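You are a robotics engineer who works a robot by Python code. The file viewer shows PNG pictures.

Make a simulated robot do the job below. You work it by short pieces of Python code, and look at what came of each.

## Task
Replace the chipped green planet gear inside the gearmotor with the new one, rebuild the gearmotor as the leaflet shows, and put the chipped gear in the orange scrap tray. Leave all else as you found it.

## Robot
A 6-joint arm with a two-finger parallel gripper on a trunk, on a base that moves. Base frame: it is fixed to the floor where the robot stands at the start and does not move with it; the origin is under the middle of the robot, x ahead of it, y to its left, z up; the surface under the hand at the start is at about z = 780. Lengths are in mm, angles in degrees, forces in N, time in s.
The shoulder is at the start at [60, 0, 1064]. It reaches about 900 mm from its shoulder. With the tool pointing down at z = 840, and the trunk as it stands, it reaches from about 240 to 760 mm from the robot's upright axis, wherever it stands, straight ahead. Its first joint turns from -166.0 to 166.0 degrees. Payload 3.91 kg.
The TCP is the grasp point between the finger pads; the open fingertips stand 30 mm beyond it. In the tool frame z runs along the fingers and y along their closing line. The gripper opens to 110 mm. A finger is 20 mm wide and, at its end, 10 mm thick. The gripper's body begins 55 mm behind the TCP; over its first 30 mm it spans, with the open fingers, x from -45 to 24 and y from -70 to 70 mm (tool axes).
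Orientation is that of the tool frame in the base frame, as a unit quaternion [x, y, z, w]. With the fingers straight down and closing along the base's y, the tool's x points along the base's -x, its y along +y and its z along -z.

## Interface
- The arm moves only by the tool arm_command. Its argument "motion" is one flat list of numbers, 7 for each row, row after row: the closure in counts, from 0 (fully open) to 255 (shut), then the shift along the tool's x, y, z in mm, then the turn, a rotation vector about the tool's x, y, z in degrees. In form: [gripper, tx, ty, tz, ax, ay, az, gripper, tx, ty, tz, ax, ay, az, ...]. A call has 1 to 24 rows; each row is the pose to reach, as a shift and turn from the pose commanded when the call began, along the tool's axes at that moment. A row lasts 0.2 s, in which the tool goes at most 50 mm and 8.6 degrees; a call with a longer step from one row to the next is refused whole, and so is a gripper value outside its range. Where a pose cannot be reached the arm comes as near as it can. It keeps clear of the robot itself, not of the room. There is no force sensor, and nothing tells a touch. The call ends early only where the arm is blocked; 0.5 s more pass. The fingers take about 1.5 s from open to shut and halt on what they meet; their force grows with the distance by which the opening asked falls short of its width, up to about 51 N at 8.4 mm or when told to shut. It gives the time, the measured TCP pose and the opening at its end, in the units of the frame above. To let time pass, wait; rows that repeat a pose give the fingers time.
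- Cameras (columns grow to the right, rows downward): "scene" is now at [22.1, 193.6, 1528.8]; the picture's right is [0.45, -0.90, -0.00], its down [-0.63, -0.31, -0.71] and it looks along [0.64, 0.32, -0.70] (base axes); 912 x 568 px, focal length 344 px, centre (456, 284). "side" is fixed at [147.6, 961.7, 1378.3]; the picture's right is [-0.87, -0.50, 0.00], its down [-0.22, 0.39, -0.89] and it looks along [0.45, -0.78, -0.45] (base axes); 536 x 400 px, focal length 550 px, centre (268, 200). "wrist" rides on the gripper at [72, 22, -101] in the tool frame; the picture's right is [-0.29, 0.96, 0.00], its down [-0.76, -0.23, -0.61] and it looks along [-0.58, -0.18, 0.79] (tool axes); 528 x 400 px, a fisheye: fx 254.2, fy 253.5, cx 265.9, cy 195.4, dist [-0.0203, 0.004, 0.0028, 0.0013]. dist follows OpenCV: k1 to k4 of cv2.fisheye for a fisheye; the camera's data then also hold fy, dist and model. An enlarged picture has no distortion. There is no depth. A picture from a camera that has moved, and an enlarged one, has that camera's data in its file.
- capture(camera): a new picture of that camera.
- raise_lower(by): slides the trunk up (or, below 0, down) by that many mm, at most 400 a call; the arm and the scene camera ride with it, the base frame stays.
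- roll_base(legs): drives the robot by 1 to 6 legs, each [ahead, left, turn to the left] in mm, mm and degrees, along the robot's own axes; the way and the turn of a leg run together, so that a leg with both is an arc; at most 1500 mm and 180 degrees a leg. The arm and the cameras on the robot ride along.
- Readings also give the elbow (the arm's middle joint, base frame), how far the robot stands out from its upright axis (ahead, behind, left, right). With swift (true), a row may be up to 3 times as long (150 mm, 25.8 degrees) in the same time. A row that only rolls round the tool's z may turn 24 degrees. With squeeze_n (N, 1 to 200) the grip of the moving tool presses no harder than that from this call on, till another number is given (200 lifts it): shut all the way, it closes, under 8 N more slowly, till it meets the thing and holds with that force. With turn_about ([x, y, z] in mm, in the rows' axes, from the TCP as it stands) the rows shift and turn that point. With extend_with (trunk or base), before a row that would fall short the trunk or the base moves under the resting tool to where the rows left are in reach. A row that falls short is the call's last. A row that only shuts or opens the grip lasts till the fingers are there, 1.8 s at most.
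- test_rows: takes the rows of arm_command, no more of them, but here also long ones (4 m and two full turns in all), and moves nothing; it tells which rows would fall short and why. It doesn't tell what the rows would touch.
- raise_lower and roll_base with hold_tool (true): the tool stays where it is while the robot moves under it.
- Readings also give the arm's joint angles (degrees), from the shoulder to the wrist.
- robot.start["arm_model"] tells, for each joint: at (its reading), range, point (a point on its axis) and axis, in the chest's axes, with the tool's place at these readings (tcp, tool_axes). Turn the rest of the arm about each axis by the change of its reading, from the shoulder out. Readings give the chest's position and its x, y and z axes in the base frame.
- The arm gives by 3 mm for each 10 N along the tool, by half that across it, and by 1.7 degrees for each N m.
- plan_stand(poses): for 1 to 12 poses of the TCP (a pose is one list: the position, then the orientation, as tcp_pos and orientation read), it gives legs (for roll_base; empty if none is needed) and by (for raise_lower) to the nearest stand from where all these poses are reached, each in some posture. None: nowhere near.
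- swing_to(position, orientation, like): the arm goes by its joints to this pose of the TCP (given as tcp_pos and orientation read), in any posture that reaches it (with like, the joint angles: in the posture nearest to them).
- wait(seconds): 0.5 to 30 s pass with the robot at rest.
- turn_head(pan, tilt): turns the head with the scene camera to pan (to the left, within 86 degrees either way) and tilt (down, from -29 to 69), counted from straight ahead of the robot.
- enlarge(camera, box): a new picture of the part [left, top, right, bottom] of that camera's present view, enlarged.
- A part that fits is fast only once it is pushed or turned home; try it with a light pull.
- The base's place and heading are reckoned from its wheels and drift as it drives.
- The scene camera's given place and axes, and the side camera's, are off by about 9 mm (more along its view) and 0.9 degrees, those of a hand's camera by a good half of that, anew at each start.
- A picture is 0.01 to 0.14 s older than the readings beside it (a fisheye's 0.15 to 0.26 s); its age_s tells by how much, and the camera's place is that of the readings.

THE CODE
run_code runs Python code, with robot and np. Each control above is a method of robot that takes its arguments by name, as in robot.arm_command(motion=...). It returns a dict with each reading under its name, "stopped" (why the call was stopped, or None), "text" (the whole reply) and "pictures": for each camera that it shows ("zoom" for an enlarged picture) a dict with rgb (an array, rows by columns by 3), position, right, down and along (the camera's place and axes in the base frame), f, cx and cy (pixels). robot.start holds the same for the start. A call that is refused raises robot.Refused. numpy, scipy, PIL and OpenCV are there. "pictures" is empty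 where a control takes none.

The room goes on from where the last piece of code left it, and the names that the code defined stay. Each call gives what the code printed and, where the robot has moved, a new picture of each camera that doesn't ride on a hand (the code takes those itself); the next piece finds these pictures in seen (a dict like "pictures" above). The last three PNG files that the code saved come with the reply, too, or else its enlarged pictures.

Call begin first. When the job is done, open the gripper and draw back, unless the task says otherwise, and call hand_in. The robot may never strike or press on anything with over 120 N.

Request:
begin()

```text
The code runs in /workdir/runs/start0.
time: 0.0
tcp_pos: [436.4, -153.7, 1069.0]
orientation: [0.0, 1.0, 0.001, -0.001]
gripper_width: 110.0
joint angles: [22.2, 20.6, 0.0, 88.9, 0.0, 70.4, -22.2]
elbow: [153.0, -37.8, 1413.6]
trunk travel left (down, up): [-504.0, 86.0]
robot x, y, heading: [2.7, -2.1, 0.0]
stands out: [487.0, 296.0, 296.0, 296.0]
chest position: [0.3, -0.2, 1063.2]
chest axes: [[1.0, 0.0, -0.0005], [0.0, 1.0, -0.0001], [0.0005, 0.0001, 1.0]]
head pan, tilt: [26.5, 44.4]
at 0 s; pictures: scene, side
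```

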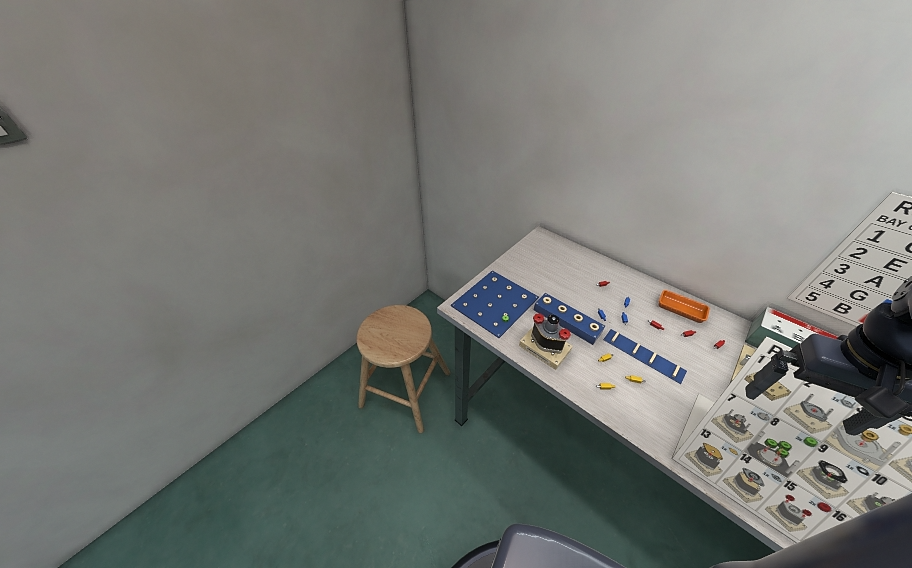

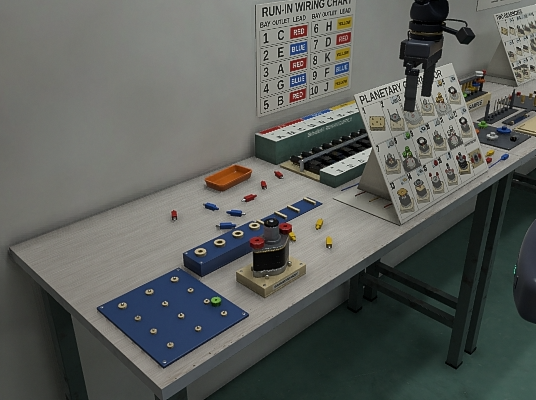

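```python
from PIL import Image
def save(p,name):
    Image.fromarray(p['rgb']).save(name)
print(robot.start.keys())
print(robot.start['arm_model'])
r=robot.enlarge(camera='side',box=[340,55,500,230]); save(r['pictures']['zoom'],'a.png'); print(r['text'])
r=robot.enlarge(camera='scene',box=[440,255,700,400]); save(r['pictures']['zoom'],'b.png')
r=robot.enlarge(camera='side',box=[190,200,330,305]); save(r['pictures']['zoom'],'c.png')
print({k:v for k,v in r['pictures']['zoom'].items() if k!='rgb'})
```

```text
dict_keys(['stopped', 'text', 'time', 'tcp_pos', 'orientation', 'gripper_width', 'joint angles', 'elbow', 'trunk travel left (down, up)', 'robot x, y, heading', 'stands out', 'chest position', 'chest axes', 'head pan, tilt', 'pictures', 'arm_model'])
{'at': [22.23, 20.6, 0.0, 88.94, 0.0, 70.45, -22.24], 'range': [[-164.0, 164.0], [-84.0, 118.0], [0.0, 0.0], [2.0, 152.0], [-164.0, 164.0], [-115.0, 115.0], [-172.0, 172.0]], 'point': [[59.6, -0.1, -165.4], [59.5, -0.2, 0.2], [95.0, -14.7, 102.4], [151.9, -38.1, 351.5], [236.4, -72.6, 287.3], [435.8, -154.0, 210.9], [435.8, -154.0, 140.9]], 'axis': [[0.0005, 0.0001, -1.0], [0.3784, 0.9257, 0.0003], [0.0, 0.0, 0.0], [0.3784, 0.9257, 0.0003], [0.8725, -0.3565, -0.3342], [0.3783, 0.9257, 0.0003], [0.0005, 0.0001, -1.0]], 'slides': [False, False, False, False, False, False, False], 'tcp': [435.9, -154.0, 5.9], 'tool_axes': [[-1.0, -0.0001, -0.0005], [-0.0001, 1.0, 0.0001], [0.0005, 0.0001, -1.0]]}
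2.29 times; it has an f, cx and cy of its own
{'position': array([ 147.6,  961.7, 1378.3]), 'right': array([-0.8672, -0.498 ,  0.    ]), 'down': array([-0.2229,  0.3881, -0.8942]), 'along': array([ 0.4454, -0.7754, -0.4476]), 'f': 2093.3, 'cx': 298.5, 'cy': 0.0, 'age_s': 0.028}
at 0 s; pictures: a.png, b.png, c.png
```

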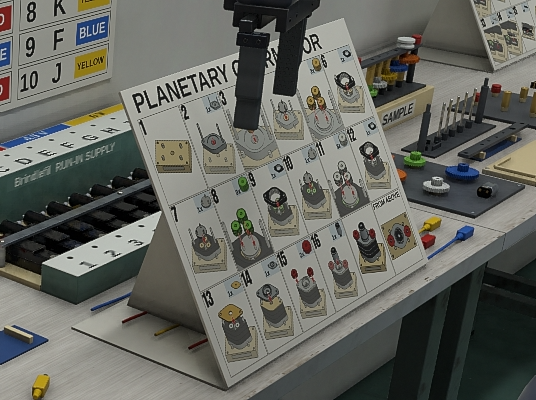

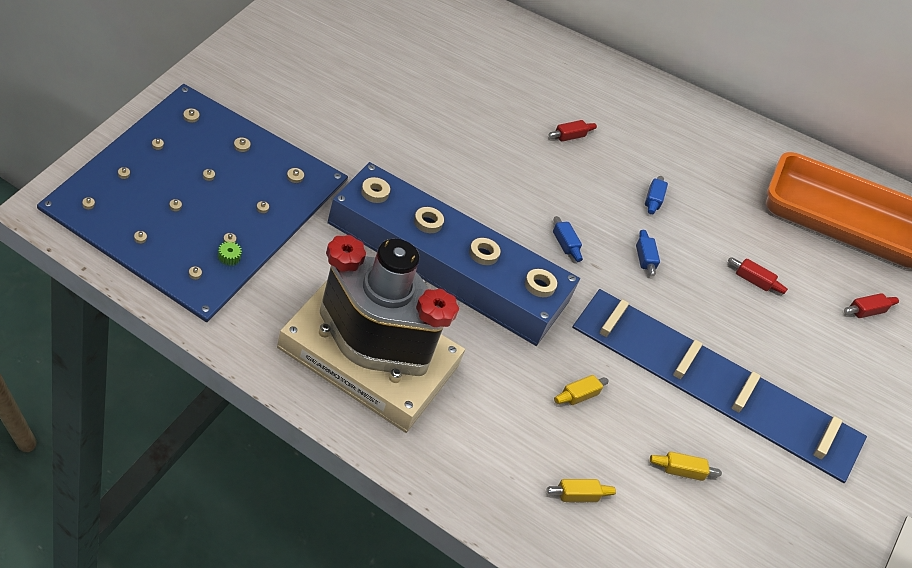

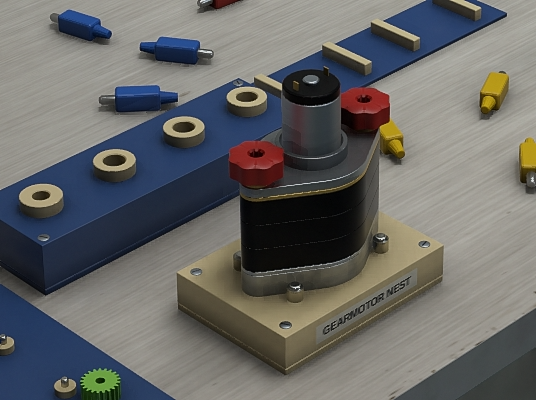

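```python
from scipy.spatial.transform import Rotation as Rot
import cv2
np.set_printoptions(precision=2,suppress=True,linewidth=150)
def ray(p,u,v):
    if p.get('dist') is not None:
        K=np.array([[p['f'],0,p['cx']],[0,p['fy'],p['cy']],[0,0,1]])
        x,y=cv2.fisheye.undistortPoints(np.array([[[u,v]]],float),K,np.array(p['dist'],float))[0,0]
    else:
        x=(u-p['cx'])/p['f'];y=(v-p['cy'])/p['f']
    d=np.array(p['along'])+x*np.array(p['right'])+y*np.array(p['down'])
    return d/np.linalg.norm(d)
def hit(p,u,v,z):
    d=ray(p,u,v);o=np.array(p['position']);return o+d*(z-o[2])/d[2]
def proj(p,X):
    d=np.array(X,float)-np.array(p['position'])
    x=d@np.array(p['right']);y=d@np.array(p['down']);z=d@np.array(p['along'])
    return np.array([p['cx']+p['f']*x/z,p['cy']+p['f']*y/z])
S0=robot.start['pictures']['scene'];D0=robot.start['pictures']['side']
for n,(u,v) in dict(nest=(545,350),matA=(493,271),matB=(451,305),matC=(499,338),matD=(538,296),tray=(684,306),tabcorner=(438,308),tabedge=(778,548),tabback=(539,226),strip1=(610,330),strip2=(684,377),leafL=(672,459)).items():
    print(n,hit(S0,u,v,780))
r=robot.turn_head(pan=-20,tilt=50)
print(r['text'])
r=robot.capture(camera='wrist');save(r['pictures']['wrist'],'w.png')
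print({k:v for k,v in r['pictures']['wrist'].items() if k!='rgb'})
```

```text
nest [589.39 217.64 780.  ]
matA [812.82 453.9  780.  ]
matB [620.5  508.18 780.  ]
matC [571.95 338.81 780.  ]
matD [769.41 290.82 780.  ]
tray [ 920.4  -102.58  780.  ]
tabcorner [593.23 536.64 780.  ]
tabedge [ 367.35 -261.89  780.  ]
tabback [1123.34  393.96  780.  ]
strip1 [732.65  76.74 780.  ]
strip2 [ 663.65 -107.73  780.  ]
leafL [444.75 -89.91 780.  ]
time: 1.5
tcp_pos: [436.4, -153.7, 1069.0]
orientation: [0.0, 1.0, 0.001, -0.001]
gripper_width: 110.0
joint angles: [22.2, 20.6, 0.0, 88.9, 0.0, 70.4, -22.2]
elbow: [153.0, -37.8, 1413.6]
trunk travel left (down, up): [-504.0, 86.0]
robot x, y, heading: [2.7, -2.1, 0.0]
stands out: [487.0, 296.0, 296.0, 296.0]
chest position: [0.3, -0.3, 1063.2]
chest axes: [[1.0, 0.0, -0.0005], [0.0, 1.0, -0.0001], [0.0005, 0.0001, 1.0]]
head pan, tilt: [-20.1, 50.0]
{'position': array([ 365.1, -133.3, 1170.8]), 'right': array([ 0.29,  0.96, -0.  ]), 'down': array([ 0.76, -0.23,  0.61]), 'along': array([ 0.58, -0.18, -0.79]), 'f': 254.2, 'cx': 265.9, 'cy': 195.4, 'fy': 253.5, 'dist': array([-0.02,  0.  ,  0.  ,  0.  ]), 'model': 'fisheye', 'age_s': 0.24}
at 2 s; pictures: scene, side, w.png
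```

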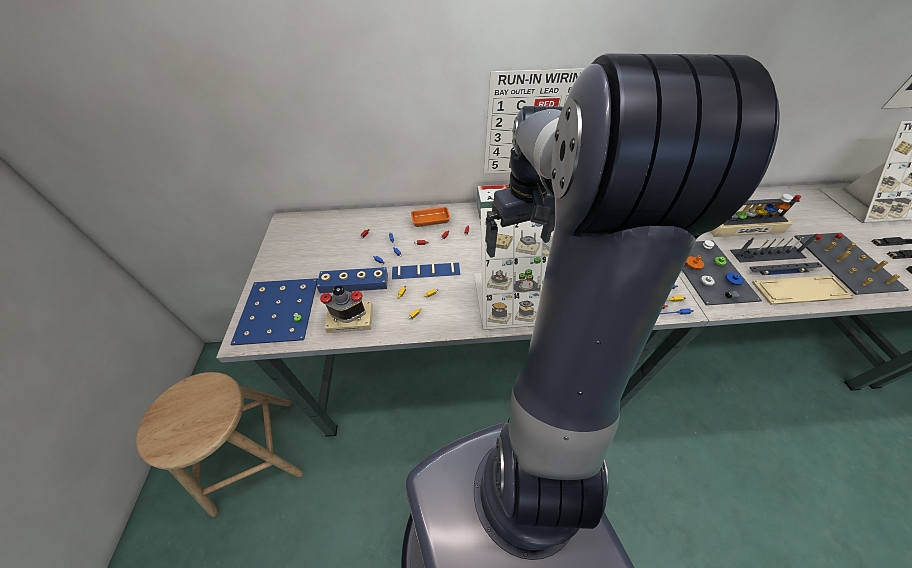

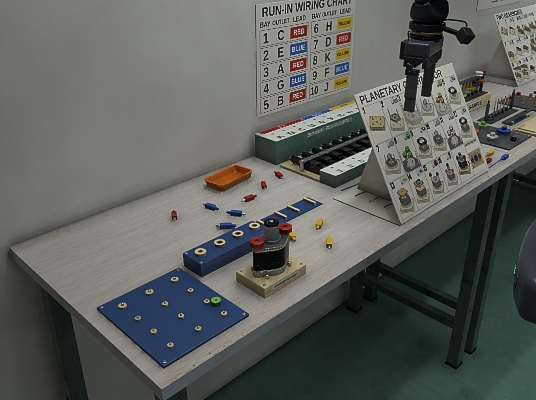

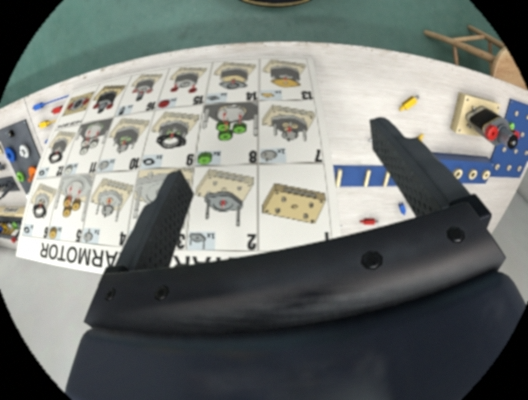

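```python
ST={'r':r,'g':0}
def upd(r):
    ST['r']=r
    return r
def cur():
    r=ST['r'];return np.array(r['tcp_pos'],float),Rot.from_quat(r['orientation'])
def Rdown(yaw,tilt=0):
    # yaw: heading of tool's -x (deg) ; tilt about tool y
    return Rot.from_euler('z',yaw,degrees=True)*Rot.from_quat([0,1,0,0])*Rot.from_euler('y',tilt,degrees=True)
CM={'p':cur()[0],'R':cur()[1]}
def rows_to(p0,R0,p1,R1,g,step=40,astep=8):
    dp=R0.inv().apply(np.array(p1)-p0); dr=(R0.inv()*R1).as_rotvec(degrees=True)
    n=int(max(1,np.ceil(np.linalg.norm(dp)/step),np.ceil(np.linalg.norm(dr)/astep)))
    return n,dp,dr
def move(p,R=None,g=None,step=40,astep=8,quiet=False,**kw):
    if R is None:R=CM['R']
    if g is None:g=ST['g']
    p=np.array(p,float)
    while True:
        n,dp,dr=rows_to(CM['p'],CM['R'],p,R,g,step,astep)
        m=min(n,24);mot=[]
        for i in range(1,m+1): mot+=[int(g)]+list(dp*i/n)+list(dr*i/n)
        r=upd(robot.arm_command(motion=[float(x) for x in mot],**kw));ST['g']=g
        CM['p']=CM['p']+CM['R'].apply(dp*m/n);CM['R']=CM['R']*Rot.from_rotvec(dr*m/n,degrees=True)
        if r['stopped']:
            print('STOPPED',r['stopped'],r['text']);CM['p'],CM['R']=cur();break
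        if m==n:break
    if not quiet: rep()
    return r
def rep():
    p,R=cur();r=ST['r']
    print('t',r['time'],'tcp',p,'err',p-CM['p'],'rot err',(R*CM['R'].inv()).as_rotvec(degrees=True),'w',r['gripper_width'],'J',r['joint angles'])
r=move([450,150,1069],Rdown(0))
r=upd(robot.turn_head(pan=-35,tilt=46))
r=robot.capture(camera='scene');save(r['pictures']['scene'],'a.png')
```

```text
Traceback (most recent call last):
  File "code3", line 11, in <module>
    CM={'p':cur()[0],'R':cur()[1]}
            ~~~^^
  File "code3", line 7, in cur
    r=ST['r'];return np.array(r['tcp_pos'],float),Rot.from_quat(r['orientation'])
                              ~^^^^^^^^^^^
KeyError: 'tcp_pos'
at 2 s; pictures: none, as the robot has not moved
```

```python
ST={'r':robot.start,'g':0}
CM={'p':cur()[0],'R':cur()[1]}
def rows_to(p0,R0,p1,R1,g,step=40,astep=8):
    dp=R0.inv().apply(np.array(p1)-p0); dr=(R0.inv()*R1).as_rotvec(degrees=True)
    n=int(max(1,np.ceil(np.linalg.norm(dp)/step),np.ceil(np.linalg.norm(dr)/astep)))
    return n,dp,dr
def move(p,R=None,g=None,step=40,astep=8,quiet=False,**kw):
    if R is None:R=CM['R']
    if g is None:g=ST['g']
    p=np.array(p,float)
    while True:
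        n,dp,dr=rows_to(CM['p'],CM['R'],p,R,g,step,astep)
        m=min(n,24);mot=[]
        for i in range(1,m+1): mot+=[int(g)]+list(dp*i/n)+list(dr*i/n)
        r=upd(robot.arm_command(motion=[float(x) for x in mot],**kw));ST['g']=g
        CM['p']=CM['p']+CM['R'].apply(dp*m/n);CM['R']=CM['R']*Rot.from_rotvec(dr*m/n,degrees=True)
        if r['stopped']:
            print('STOPPED',r['stopped'],r['text']);CM['p'],CM['R']=cur();break
        if m==n:break
    if not quiet: rep()
    return r
def rep():
    p,R=cur();r=ST['r']
    print('t',r['time'],'tcp',p,'err',p-CM['p'],'rot err',(R*CM['R'].inv()).as_rotvec(degrees=True),'w',r['gripper_width'],'J',r['joint angles'])
r=move([450,250,1069],Rdown(0))
print(r['pictures'].keys())
r=upd(robot.turn_head(pan=-35,tilt=46))
```

```text
t 4.9 tcp [ 449.9  250.3 1069.7] err [-0.1  0.3  0.7] rot err [-0.    0.11  0.  ] w 110.0 J [-32.5, 28.7, 0.0, 77.7, 0.0, 73.6, 32.5]
dict_keys([])
at 6 s; pictures: scene, side
```

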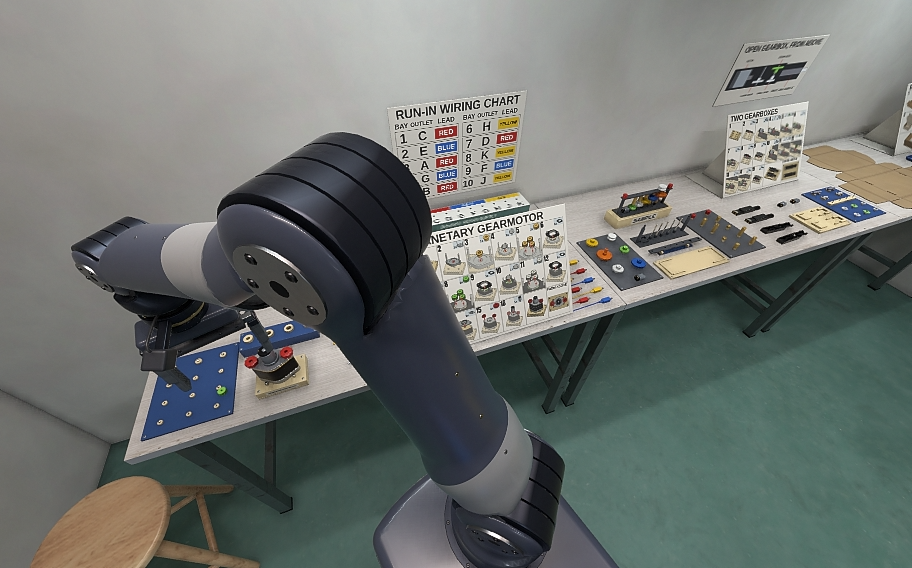

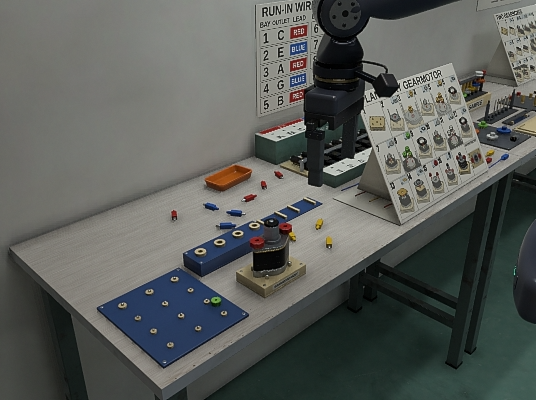

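```python
def zoom(cam,box,name=None):
    r=robot.enlarge(camera=cam,box=[int(round(b)) for b in box]);p=r['pictures']['zoom']
    if name: save(p,name)
    return p
def cap(cam,name=None):
    p=robot.capture(camera=cam)['pictures'][cam]
    if name: save(p,name)
    return p
zoom('scene',[430,200,580,293],'a.png')
zoom('scene',[440,260,590,353],'b.png')
move([330,-190,1069],Rdown(0))
w=cap('wrist','w.png')
```

```text
t 9.6 tcp [ 330.6 -190.  1069.6] err [0.6 0.  0.6] rot err [0.11 0.11 0.  ] w 110.0 J [35.3, 9.3, 0.0, 102.5, 0.0, 68.2, -35.3]
at 10 s; pictures: scene, side, a.png, b.png, w.png
```

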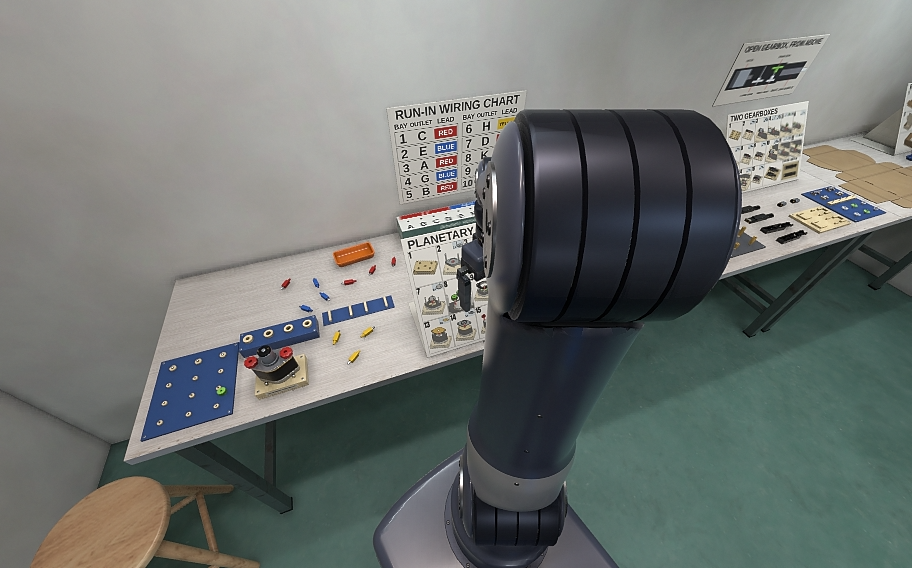

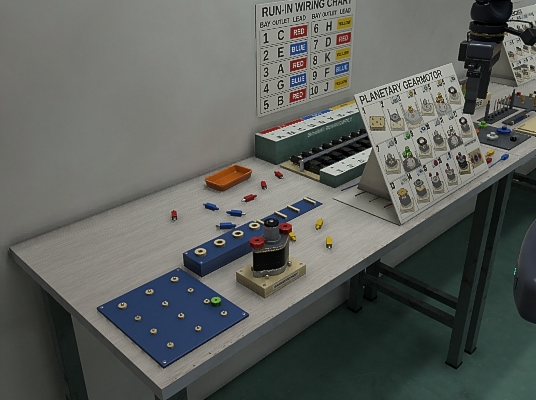

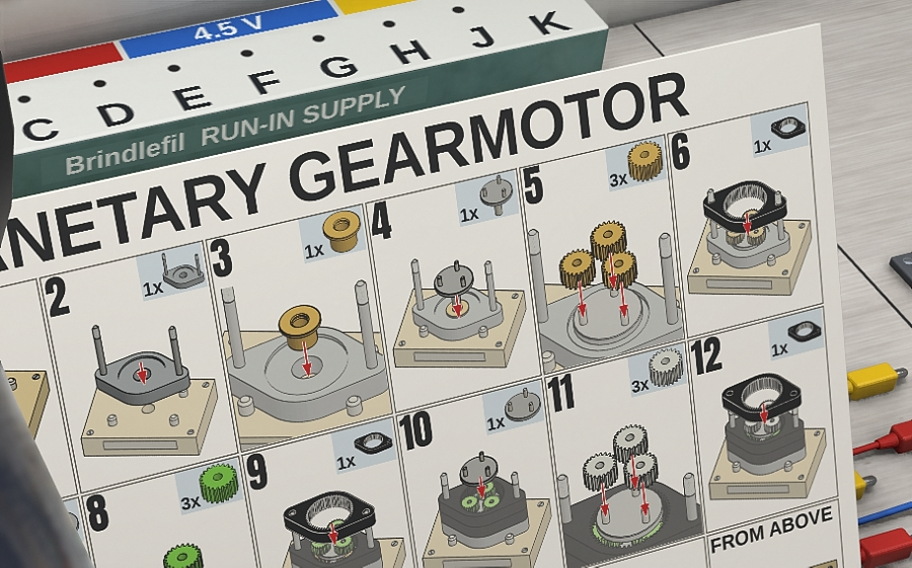

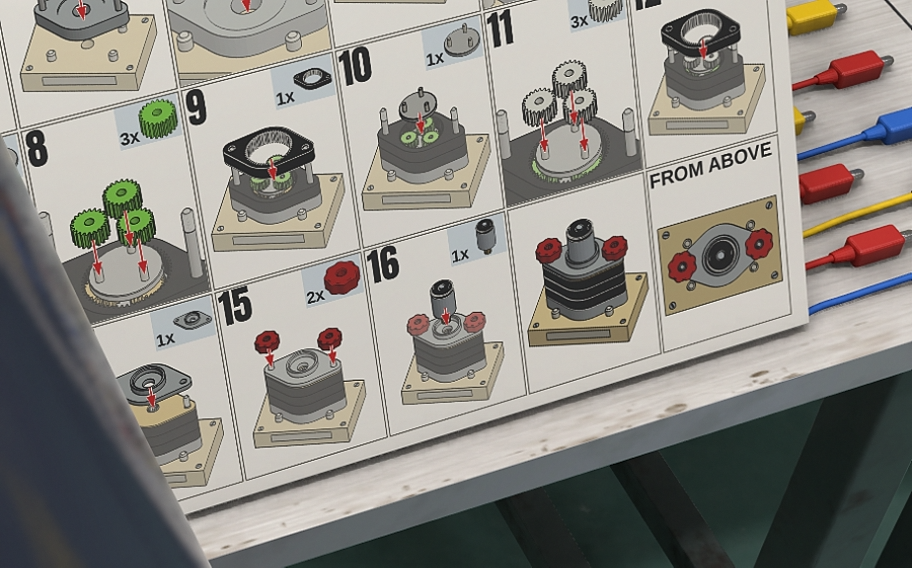

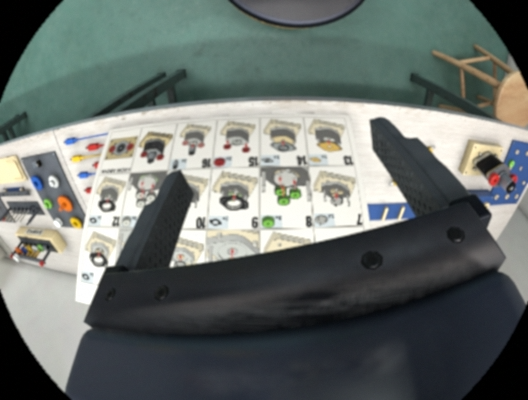

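```python
def zrot(cam,box,name,sc=1):
    p=zoom(cam,box);im=Image.fromarray(p['rgb']).rotate(180)
    if sc!=1: im=im.resize((int(im.width*sc),int(im.height*sc)),Image.LANCZOS)
    im.save(name);return p
zrot('wrist',[255,110,365,190],'a.png',1.6)
zrot('wrist',[255,160,365,240],'b.png',1.6)
zoom('scene',[400,270,510,360],'c.png')
```

```text
at 10 s; pictures: a.png, b.png, c.png
```

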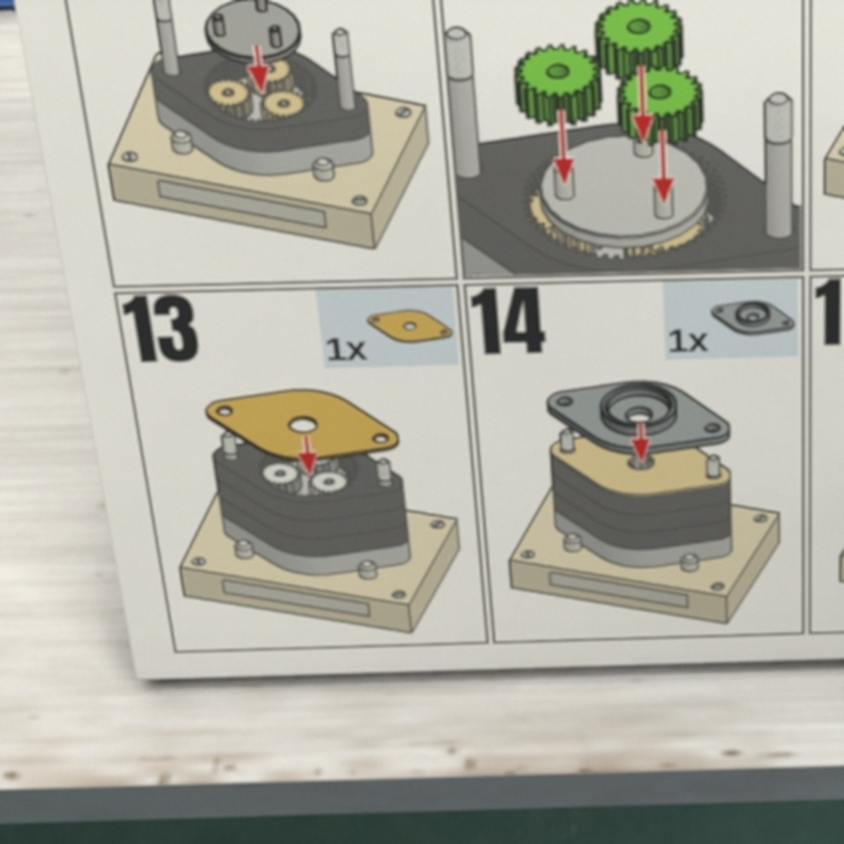

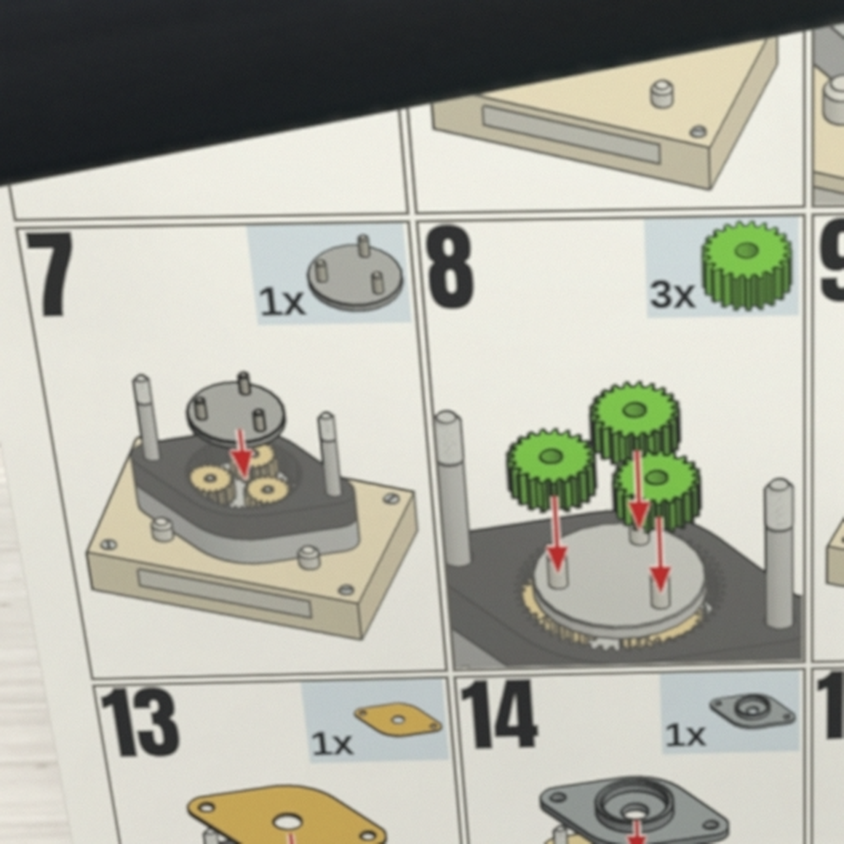

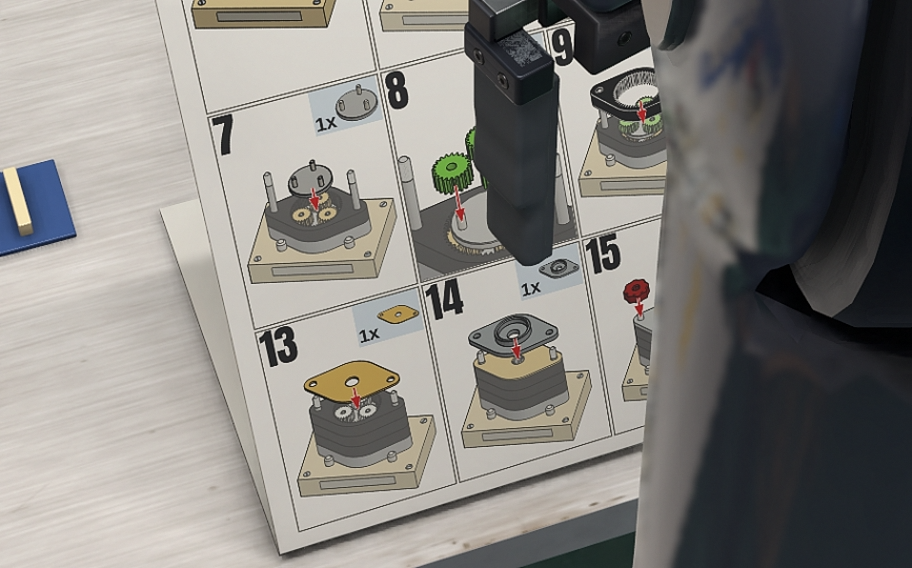

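```python
for n,(u,v,z) in dict(seat=(394,335,450),f1=(420,431,0),f2=(362,407,0),f3=(448,374,0),leg=(461,424,0),corner=(428,290,0)).items():
    print(n,hit(S0,u,v,z))
S1=seen['scene']
for n,(u,v,z) in dict(leg=(285,511,0),leg2=(549,411,0),c=(125,459,780),e=(627,306,780),nest=(282,375,795),tray=(353,254,790)).items():
    print(n,hit(S1,u,v,z))
zrot('wrist',[160,110,270,190],'a.png',1.6)
zrot('wrist',[165,160,275,240],'b.png',1.6)
zrot('wrist',[85,110,195,190],'c.png',1.6)
```

```text
seat [645.44 773.93 450.  ]
f1 [515.49 617.42   0.  ]
f2 [490.84 915.98   0.  ]
f3 [822.99 637.57   0.  ]
leg [624.47 468.77   0.  ]
corner [1291.91 1021.65    0.  ]
leg [615.85 467.16   0.  ]
leg2 [ 321.77 -629.44    0.  ]
c [584.21 520.17 780.  ]
e [ 255.39 -659.86  780.  ]
nest [583.   204.16 795.  ]
tray [ 899.79 -108.2   790.  ]
at 10 s; pictures: a.png, b.png, c.png
```

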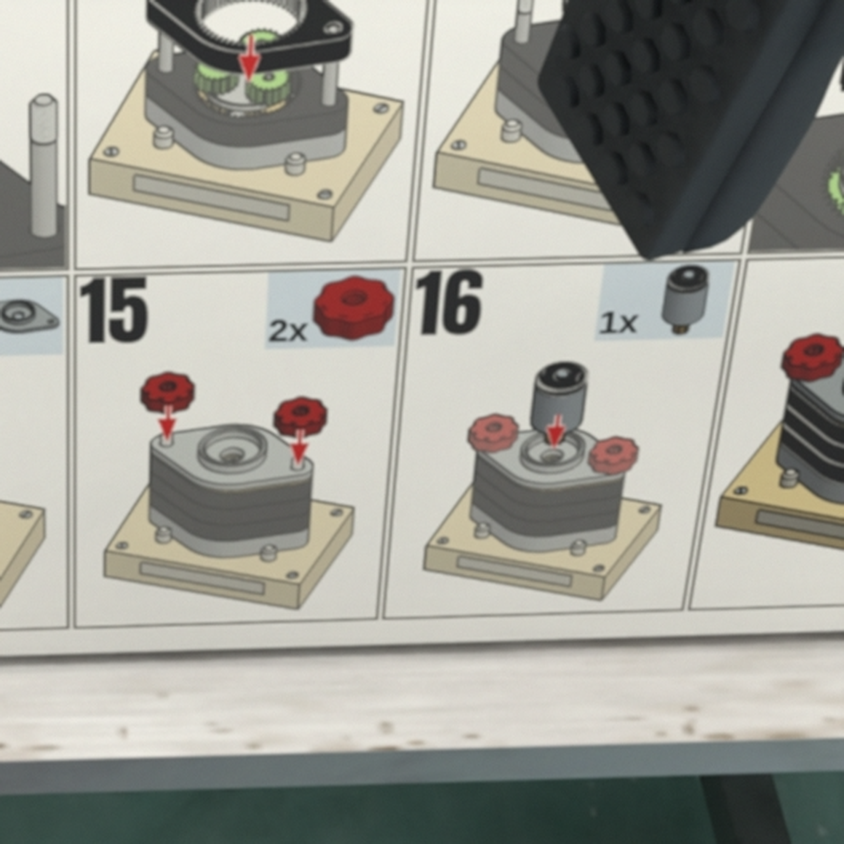

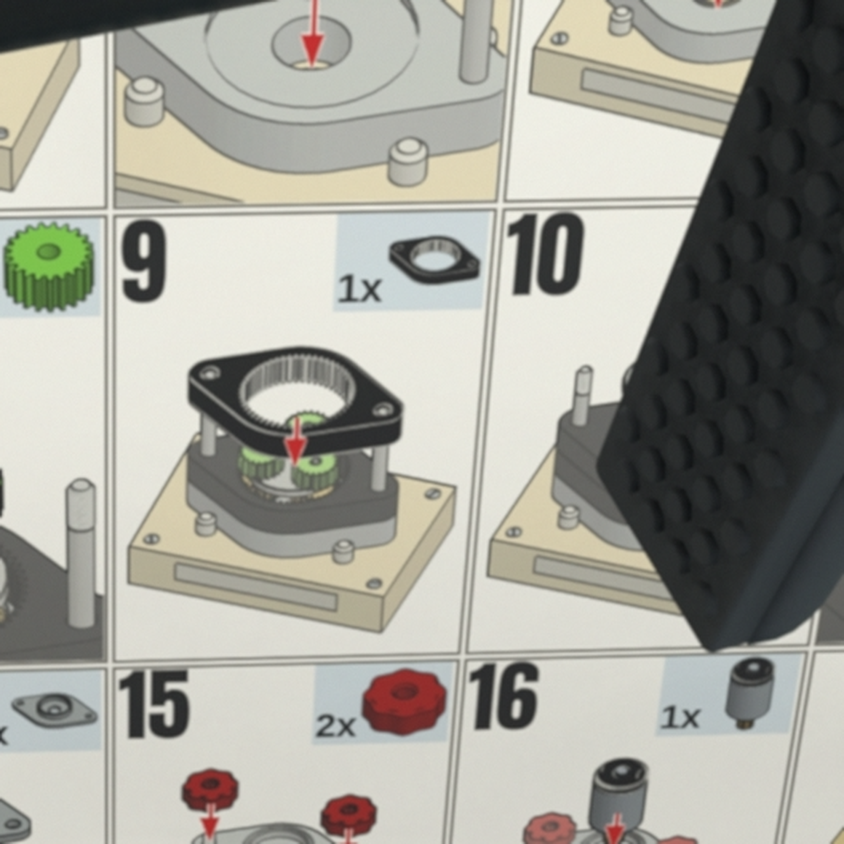

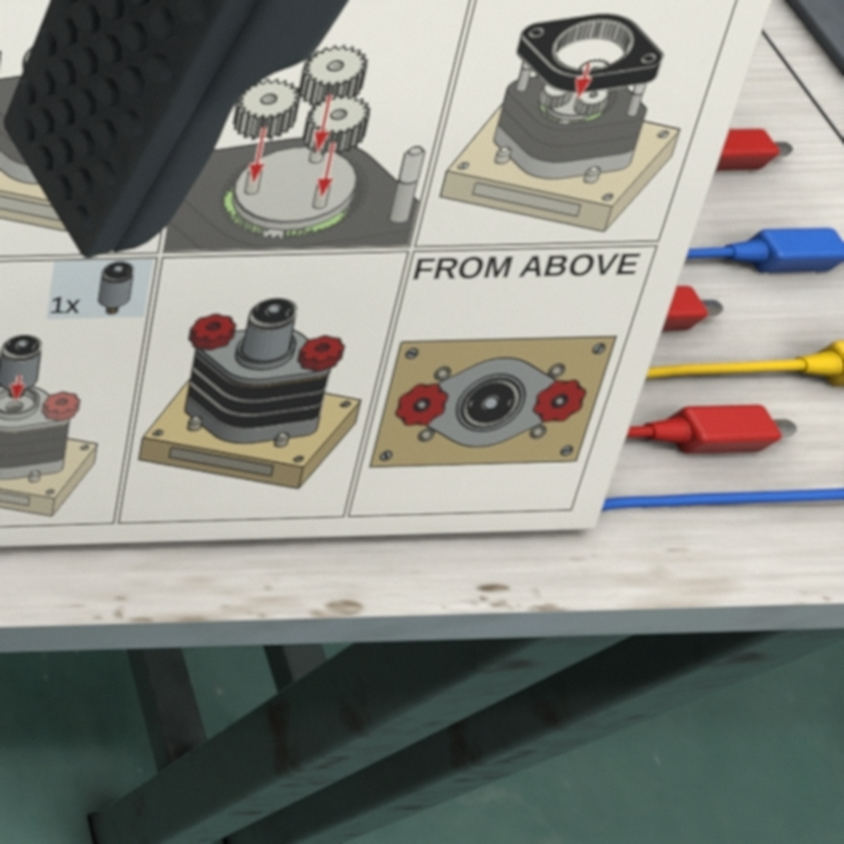

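```python
move([350,0,1069],Rdown(0))
r=upd(robot.roll_base(legs=[[100,335,0],[0,0,-15.6],[80,20,0]]));print(r['text'])
CM['p'],CM['R']=cur()
r=upd(robot.turn_head(pan=-15,tilt=55))
```

```text
t 11.1 tcp [ 351.1    2.4 1070.4] err [1.1 2.4 1.4] rot err [-0.23 -0.11  0.11] w 110.0 J [-0.4, 3.2, 0.0, 108.7, -0.2, 68.1, 0.5]
time: 15.2
tcp_pos: [521.3, 241.3, 1069.9]
orientation: [0.137, 0.991, -0.001, 0.0]
gripper_width: 110.0
joint angles: [-0.2, 3.3, 0.0, 108.7, 0.0, 68.1, 0.2]
elbow: [229.4, 320.8, 1423.7]
trunk travel left (down, up): [-504.0, 86.0]
robot x, y, heading: [185.4, 335.9, -15.8]
stands out: [396.0, 296.0, 296.0, 296.0]
chest position: [182.2, 335.6, 1064.4]
chest axes: [[0.9625, -0.2715, -0.0003], [0.2715, 0.9625, -0.0005], [0.0004, 0.0004, 1.0]]
head pan, tilt: [-34.9, 46.0]
at 16 s; pictures: scene, side
```

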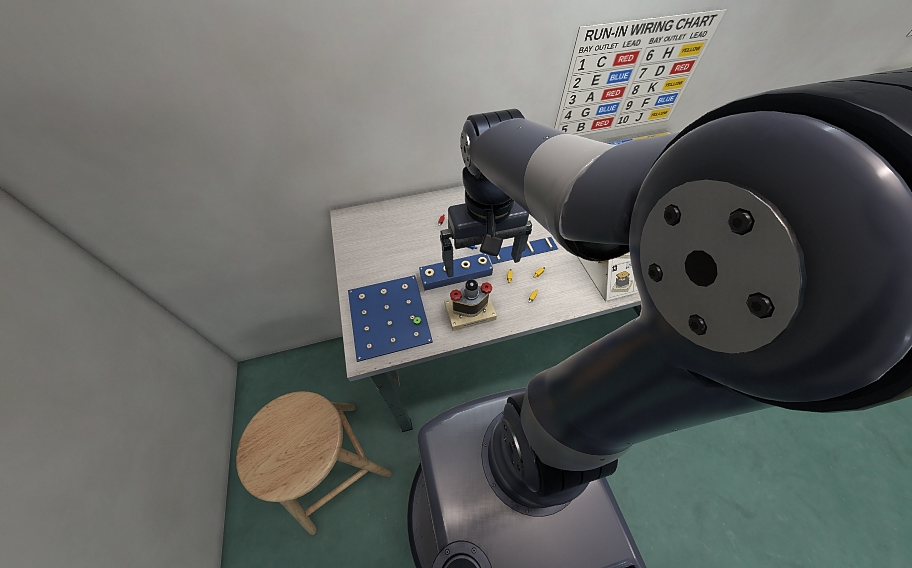

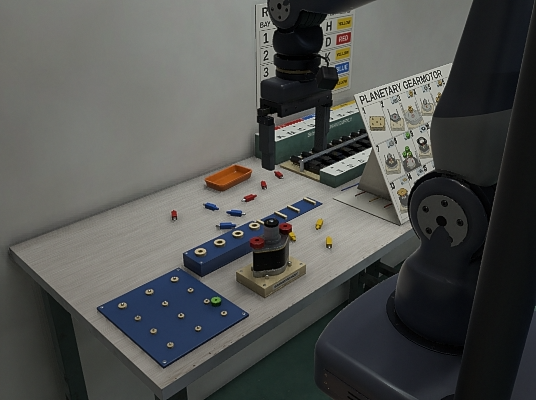

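```python
H0=-15.8;O0=np.array([185.4,335.9,0]);RW=Rot.from_euler('z',H0,degrees=True)
def W2B(p):return RW.apply(np.array(p,float))+O0
def B2W(p):return RW.inv().apply(np.array(p,float)-O0)
def curW():
    p,R=cur();return B2W(p),RW.inv()*R
def rep():
    p,R=cur();r=ST['r']
    print('t',r['time'],'tcpW',B2W(p),'err',RW.inv().apply(p-CM['p']),'rot err',RW.inv().apply((R*CM['R'].inv()).as_rotvec(degrees=True)),'w',r['gripper_width'],'J',r['joint angles'],'chz',r['chest position'][2])
def mv(p,yaw=None,tilt=0,R=None,**kw):
    if R is not None: Rb=RW*R
    else: Rb=None if yaw is None else RW*Rdown(yaw,tilt)
    return move(W2B(p),Rb,**kw)
print(B2W([583,204,795]))
mv([420,-20,970],0)
w=cap('wrist','w.png')
z=zrot('wrist',[180,60,380,210],'a.png',1.6)
np.set_printoptions(precision=4)
print({k:v for k,v in w.items() if k!='rgb'})
print({k:v for k,v in z.items() if k!='rgb'},z['rgb'].shape)
np.set_printoptions(precision=2)
print(ST['r']['text'])
```

```text
[418.49 -18.66 795.  ]
t 18.4 tcpW [419.56 -18.04 969.1 ] err [-0.44  1.96 -0.9 ] rot err [-0.02  0.11  0.06] w 110.0 J [2.9, 23.7, 0.0, 105.1, 0.0, 51.2, -2.9] chz 1064.4
{'position': array([ 520.7,  242.6, 1071.1]), 'right': array([ 0.5382,  0.8427, -0.0019]), 'down': array([ 0.6698, -0.4265,  0.6077]), 'along': array([ 0.5114, -0.3284, -0.7941]), 'f': 254.2, 'cx': 265.9, 'cy': 195.4, 'fy': 253.5, 'dist': array([-0.0203,  0.004 ,  0.0028,  0.0013]), 'model': 'fisheye', 'age_s': 0.237}
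{'position': array([ 520.7,  242.6, 1071.1]), 'right': array([ 0.5382,  0.8427, -0.0019]), 'down': array([ 0.6698, -0.4265,  0.6077]), 'along': array([ 0.5114, -0.3284, -0.7941]), 'f': 560.9, 'cx': 221.6, 'cy': 428.6, 'age_s': 0.237} (528, 528, 3)
time: 18.4
tcp_pos: [584.2, 204.3, 969.1]
orientation: [0.137, 0.991, 0.0, -0.001]
gripper_width: 110.0
joint angles: [2.9, 23.7, 0.0, 105.1, 0.0, 51.2, -2.9]
elbow: [352.0, 281.6, 1408.3]
joints allow a turn about the tool's z of: [170.0, -170.0]
trunk travel left (down, up): [-504.0, 86.0]
robot x, y, heading: [185.4, 335.9, -15.7]
stands out: [469.0, 296.0, 296.0, 296.0]
chest position: [182.5, 335.4, 1064.4]
chest axes: [[0.9625, -0.2714, -0.0005], [0.2714, 0.9625, -0.0004], [0.0006, 0.0003, 1.0]]
head pan, tilt: [-15.0, 55.0]
at 18 s; pictures: scene, side, w.png, a.png
```

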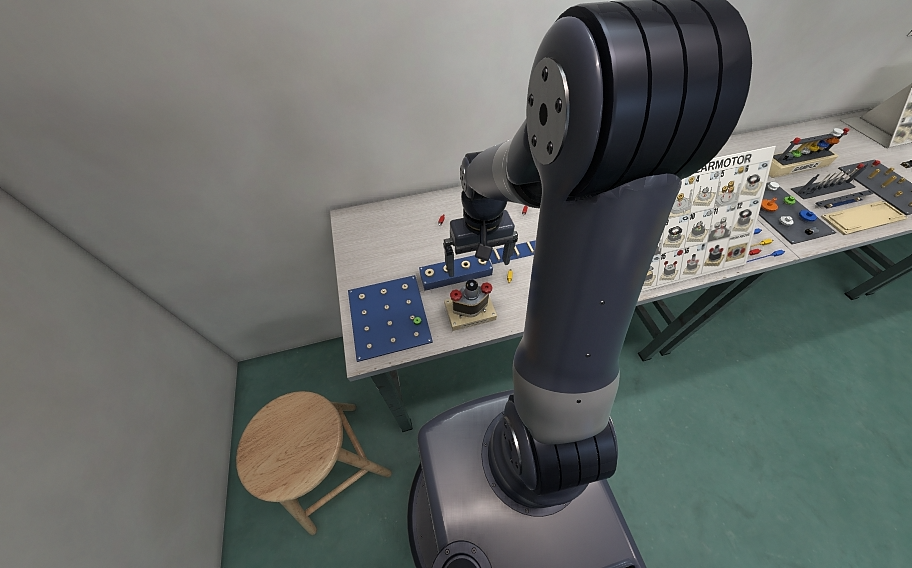

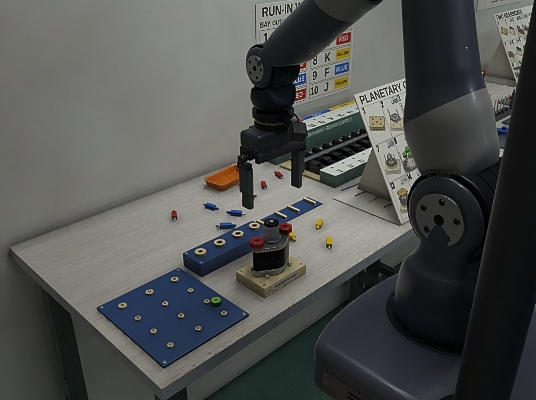

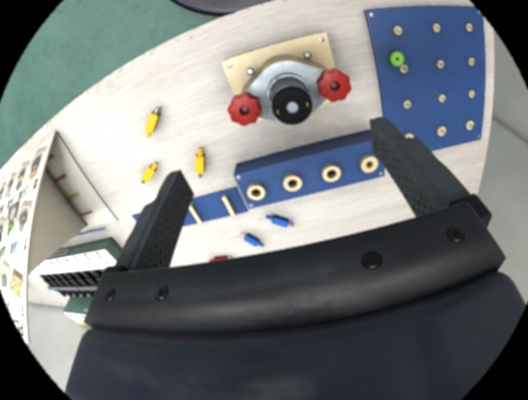

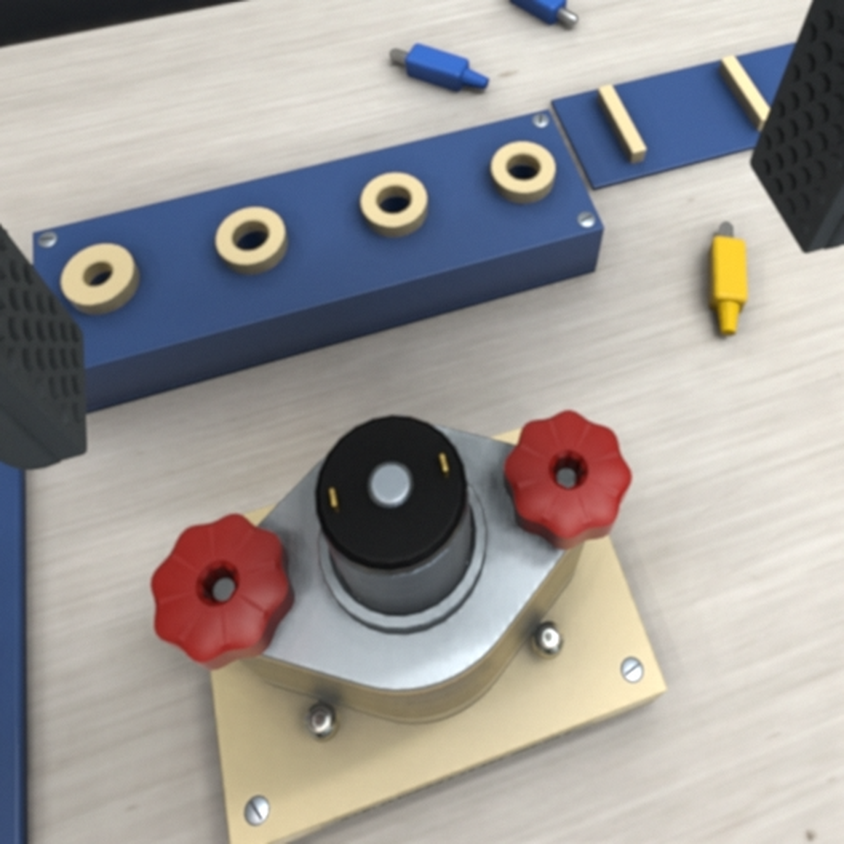

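```python
import time
t0=time.time()
upd(robot.wait(seconds=0.5));rep()
mv([420,20,970]);mv([420,-20,970]);mv([420,-60,970]);mv([420,-20,970]);mv([420,-18,970]);mv([420,-20,970]);mv([420,-21,970]);mv([400,-20,970]);mv([420,-20,970]);mv([420,-20,990]);mv([420,-20,970])
print(time.time()-t0);t0=time.time()
z=zoom('wrist',[200,50,288,138]);print(time.time()-t0,z['f'],z['rgb'].shape)
```

```text
t 18.9 tcpW [419.14 -19.1  969.  ] err [-0.86  0.9  -1.  ] rot err [-0.02  0.11  0.06] w 110.0 J [3.0, 23.7, 0.0, 105.1, 0.0, 51.2, -2.9] chz 1064.4
t 19.7 tcpW [420.18  20.17 971.3 ] err [0.18 0.17 1.3 ] rot err [-0.13  0.1   0.06] w 110.0 J [-3.4, 23.7, 0.0, 105.0, -0.2, 51.3, 3.5] chz 1064.4
t 20.5 tcpW [419.67 -20.61 971.  ] err [-0.33 -0.61  1.  ] rot err [ 0.11  0.02 -0.07] w 110.0 J [3.3, 23.6, 0.0, 105.0, 0.2, 51.4, -3.4] chz 1064.4
t 21.2 tcpW [419.83 -59.75 973.  ] err [-0.17  0.25  3.  ] rot err [0.11 0.02 0.06] w 110.0 J [9.3, 24.0, 0.0, 103.9, 0.2, 52.1, -9.4] chz 1064.4
t 22.1 tcpW [421.5  -20.09 970.4 ] err [ 1.5  -0.09  0.4 ] rot err [-0.13  0.1   0.06] w 110.0 J [2.9, 23.6, 0.0, 104.8, -0.1, 51.6, -2.9] chz 1064.4
t 22.6 tcpW [421.09 -17.19 972.1 ] err [1.09 0.81 2.1 ] rot err [-0.02  0.11  0.06] w 110.0 J [2.7, 23.7, 0.0, 104.8, 0.0, 51.5, -2.7] chz 1064.4
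t 23.3 tcpW [419.19 -20.02 971.2 ] err [-0.81 -0.02  1.2 ] rot err [-0.02  0.11  0.17] w 110.0 J [3.1, 23.6, 0.0, 105.0, 0.0, 51.5, -3.1] chz 1064.4
t 23.6 tcpW [420.05 -20.5  971.  ] err [0.05 0.5  1.  ] rot err [-0.02  0.11  0.17] w 110.0 J [3.2, 23.6, 0.0, 105.0, 0.0, 51.4, -3.2] chz 1064.4
t 24.3 tcpW [400.65 -22.46 971.7 ] err [ 0.65 -2.46  1.7 ] rot err [-0.02  0.11  0.06] w 110.0 J [3.4, 21.0, 0.0, 108.6, 0.0, 50.3, -3.4] chz 1064.4
t 25.0 tcpW [419.31 -20.82 970.6 ] err [-0.69 -0.82  0.6 ] rot err [-0.02  0.11  0.06] w 110.0 J [3.1, 23.6, 0.0, 105.0, 0.0, 51.5, -3.1] chz 1064.4
t 25.8 tcpW [419.86 -21.28 990.4 ] err [-0.14 -1.28  0.4 ] rot err [-0.02  0.11  0.06] w 110.0 J [3.3, 21.2, 0.0, 103.8, 0.0, 54.9, -3.3] chz 1064.4
t 26.4 tcpW [418.99 -21.53 972.2 ] err [-1.01 -1.53  2.2 ] rot err [-0.02  0.11  0.06] w 110.0 J [3.3, 23.4, 0.0, 105.2, 0.0, 51.5, -3.3] chz 1064.5
3.1868972778320312
1.0331287384033203 1203.5 (528, 528, 3)
at 26 s; pictures: scene, side, 042_zoom.png
```

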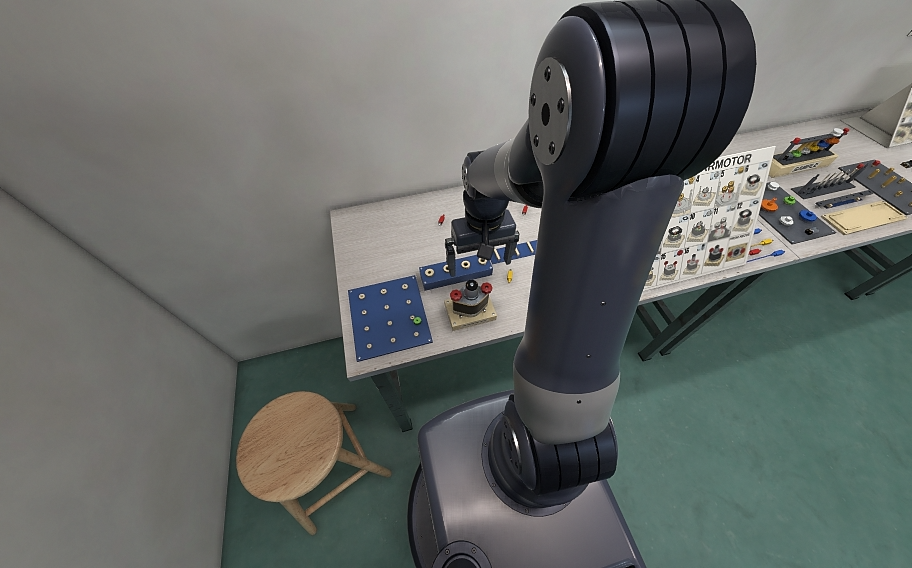

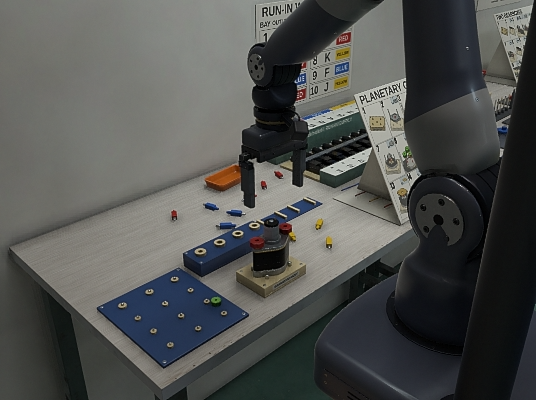

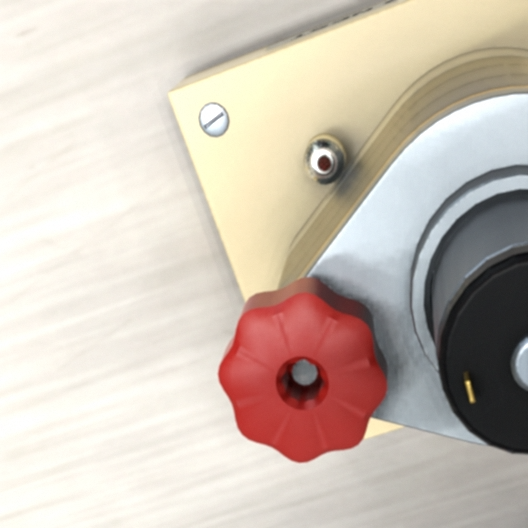

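```python
def gray(p):return cv2.cvtColor(p['rgb'],cv2.COLOR_RGB2GRAY).astype(np.float32)
ref=zoom('wrist',[245,60,333,148]);gr=gray(ref)
win=cv2.createHanningWindow((528,528),cv2.CV_32F)
def shift(a,b):
    M=np.eye(2,3,dtype=np.float32)
    s,_=cv2.phaseCorrelate(a.copy(),b.copy(),win);M[:,2]=s
    cc,M=cv2.findTransformECC(a,b,M,cv2.MOTION_TRANSLATION,(3,50,1e-5),None,5)
    return M[:,2]
for d in [(0,20,0),(0,-20,0),(20,0,0),(-20,0,0),(0,0,20),(0,0,-10),(0,2,0),(0,-2,0),(0,0,0),(0,0,0)]:
    mv(np.array([420,-20,970])+d,quiet=True);mv([420,-20,970],quiet=True)
    z=zoom('wrist',[245,60,333,148]);p,R=cur()
    print(d,'err',RW.inv().apply(p-CM['p']),'camoff',R.inv().apply(z['position']-p),'camW',B2W(z['position']),'shift px',shift(gr,gray(z)),ST['r']['joint angles'],z['along']*100)
print(z['f'])
```

```text
(0, 20, 0) err [-0.11 -1.38 -0.1 ] camoff [ 73.82  21.25 -99.76] camW [ 346.29   -0.01 1069.8 ] shift px [-50.02  19.08] [3.3, 23.6, 0.0, 105.2, 0.1, 51.2, -3.3] [ 51.19 -32.62 -79.47]
(0, -20, 0) err [-0.74  0.1   0.1 ] camoff [  71.3    21.31 -101.23] camW [ 348.06    1.42 1071.4 ] shift px [-0.92  2.83] [2.9, 23.5, 0.0, 105.2, -0.1, 51.3, -2.9] [ 51.2  -32.89 -79.36]
(20, 0, 0) err [ 0.02 -2.59  0.5 ] camoff [  72.24   22.96 -101.2 ] camW [ 347.76    0.3  1071.7 ] shift px [-22.33 -71.89] [3.3, 23.6, 0.0, 105.1, 0.0, 51.3, -3.3] [ 51.18 -32.73 -79.43]
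(-20, 0, 0) err [-1.47  0.83  1.7 ] camoff [ 72.1   20.66 -99.7 ] camW [ 346.59    1.11 1071.6 ] shift px [-11.73  -0.64] [3.0, 23.5, 0.0, 105.1, 0.0, 51.4, -3.0] [ 51.11 -32.68 -79.49]
(0, 0, 20) err [-0.75  0.52 -1.1 ] camoff [  70.75   21.36 -102.4 ] camW [ 348.67    1.49 1071.5 ] shift px [-7.53  1.42] [3.0, 23.7, 0.0, 105.0, 0.0, 51.3, -3.0] [ 51.05 -32.84 -79.48]
(0, 0, -10) err [-0.65  0.13 -0.5 ] camoff [  70.81   21.97 -101.9 ] camW [ 348.71    1.71 1071.6 ] shift px [-12.05  -1.97] [3.0, 23.6, 0.0, 105.0, 0.0, 51.4, -3.0] [ 51.07 -32.84 -79.46]
(0, 2, 0) err [ 0.04 -0.09  0.9 ] camoff [  72.12   19.52 -100.56] camW [ 347.92   -0.28 1071.4 ] shift px [-21.86   1.15] [3.1, 23.7, 0.0, 104.9, 0.0, 51.4, -3.1] [ 51.18 -32.79 -79.41]
(0, -2, 0) err [ 0.45 -0.81 -0.7 ] camoff [  71.7    20.86 -101.56] camW [ 348.66    0.04 1070.8 ] shift px [ 4.99 -7.76] [3.1, 23.8, 0.0, 105.0, 0.0, 51.2, -3.1] [ 51.13 -32.82 -79.43]
(0, 0, 0) err [ 0.5 -1.  -0.7] camoff [  71.72   21.06 -101.5 ] camW [ 348.72   -0.16 1070.8 ] shift px [-8.4  -3.23] [3.1, 23.8, 0.0, 105.0, 0.0, 51.2, -3.1] [ 51.13 -32.81 -79.43]
(0, 0, 0) err [ 0.5 -1.  -0.7] camoff [  71.72   21.06 -101.5 ] camW [ 348.72   -0.16 1070.8 ] shift px [-8.33 -3.11] [3.1, 23.8, 0.0, 105.0, 0.0, 51.2, -3.1] [ 51.13 -32.81 -79.43]
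1247.5
at 38 s; pictures: scene, side, 068_zoom.png, 071_zoom.png, 074_zoom.png
```

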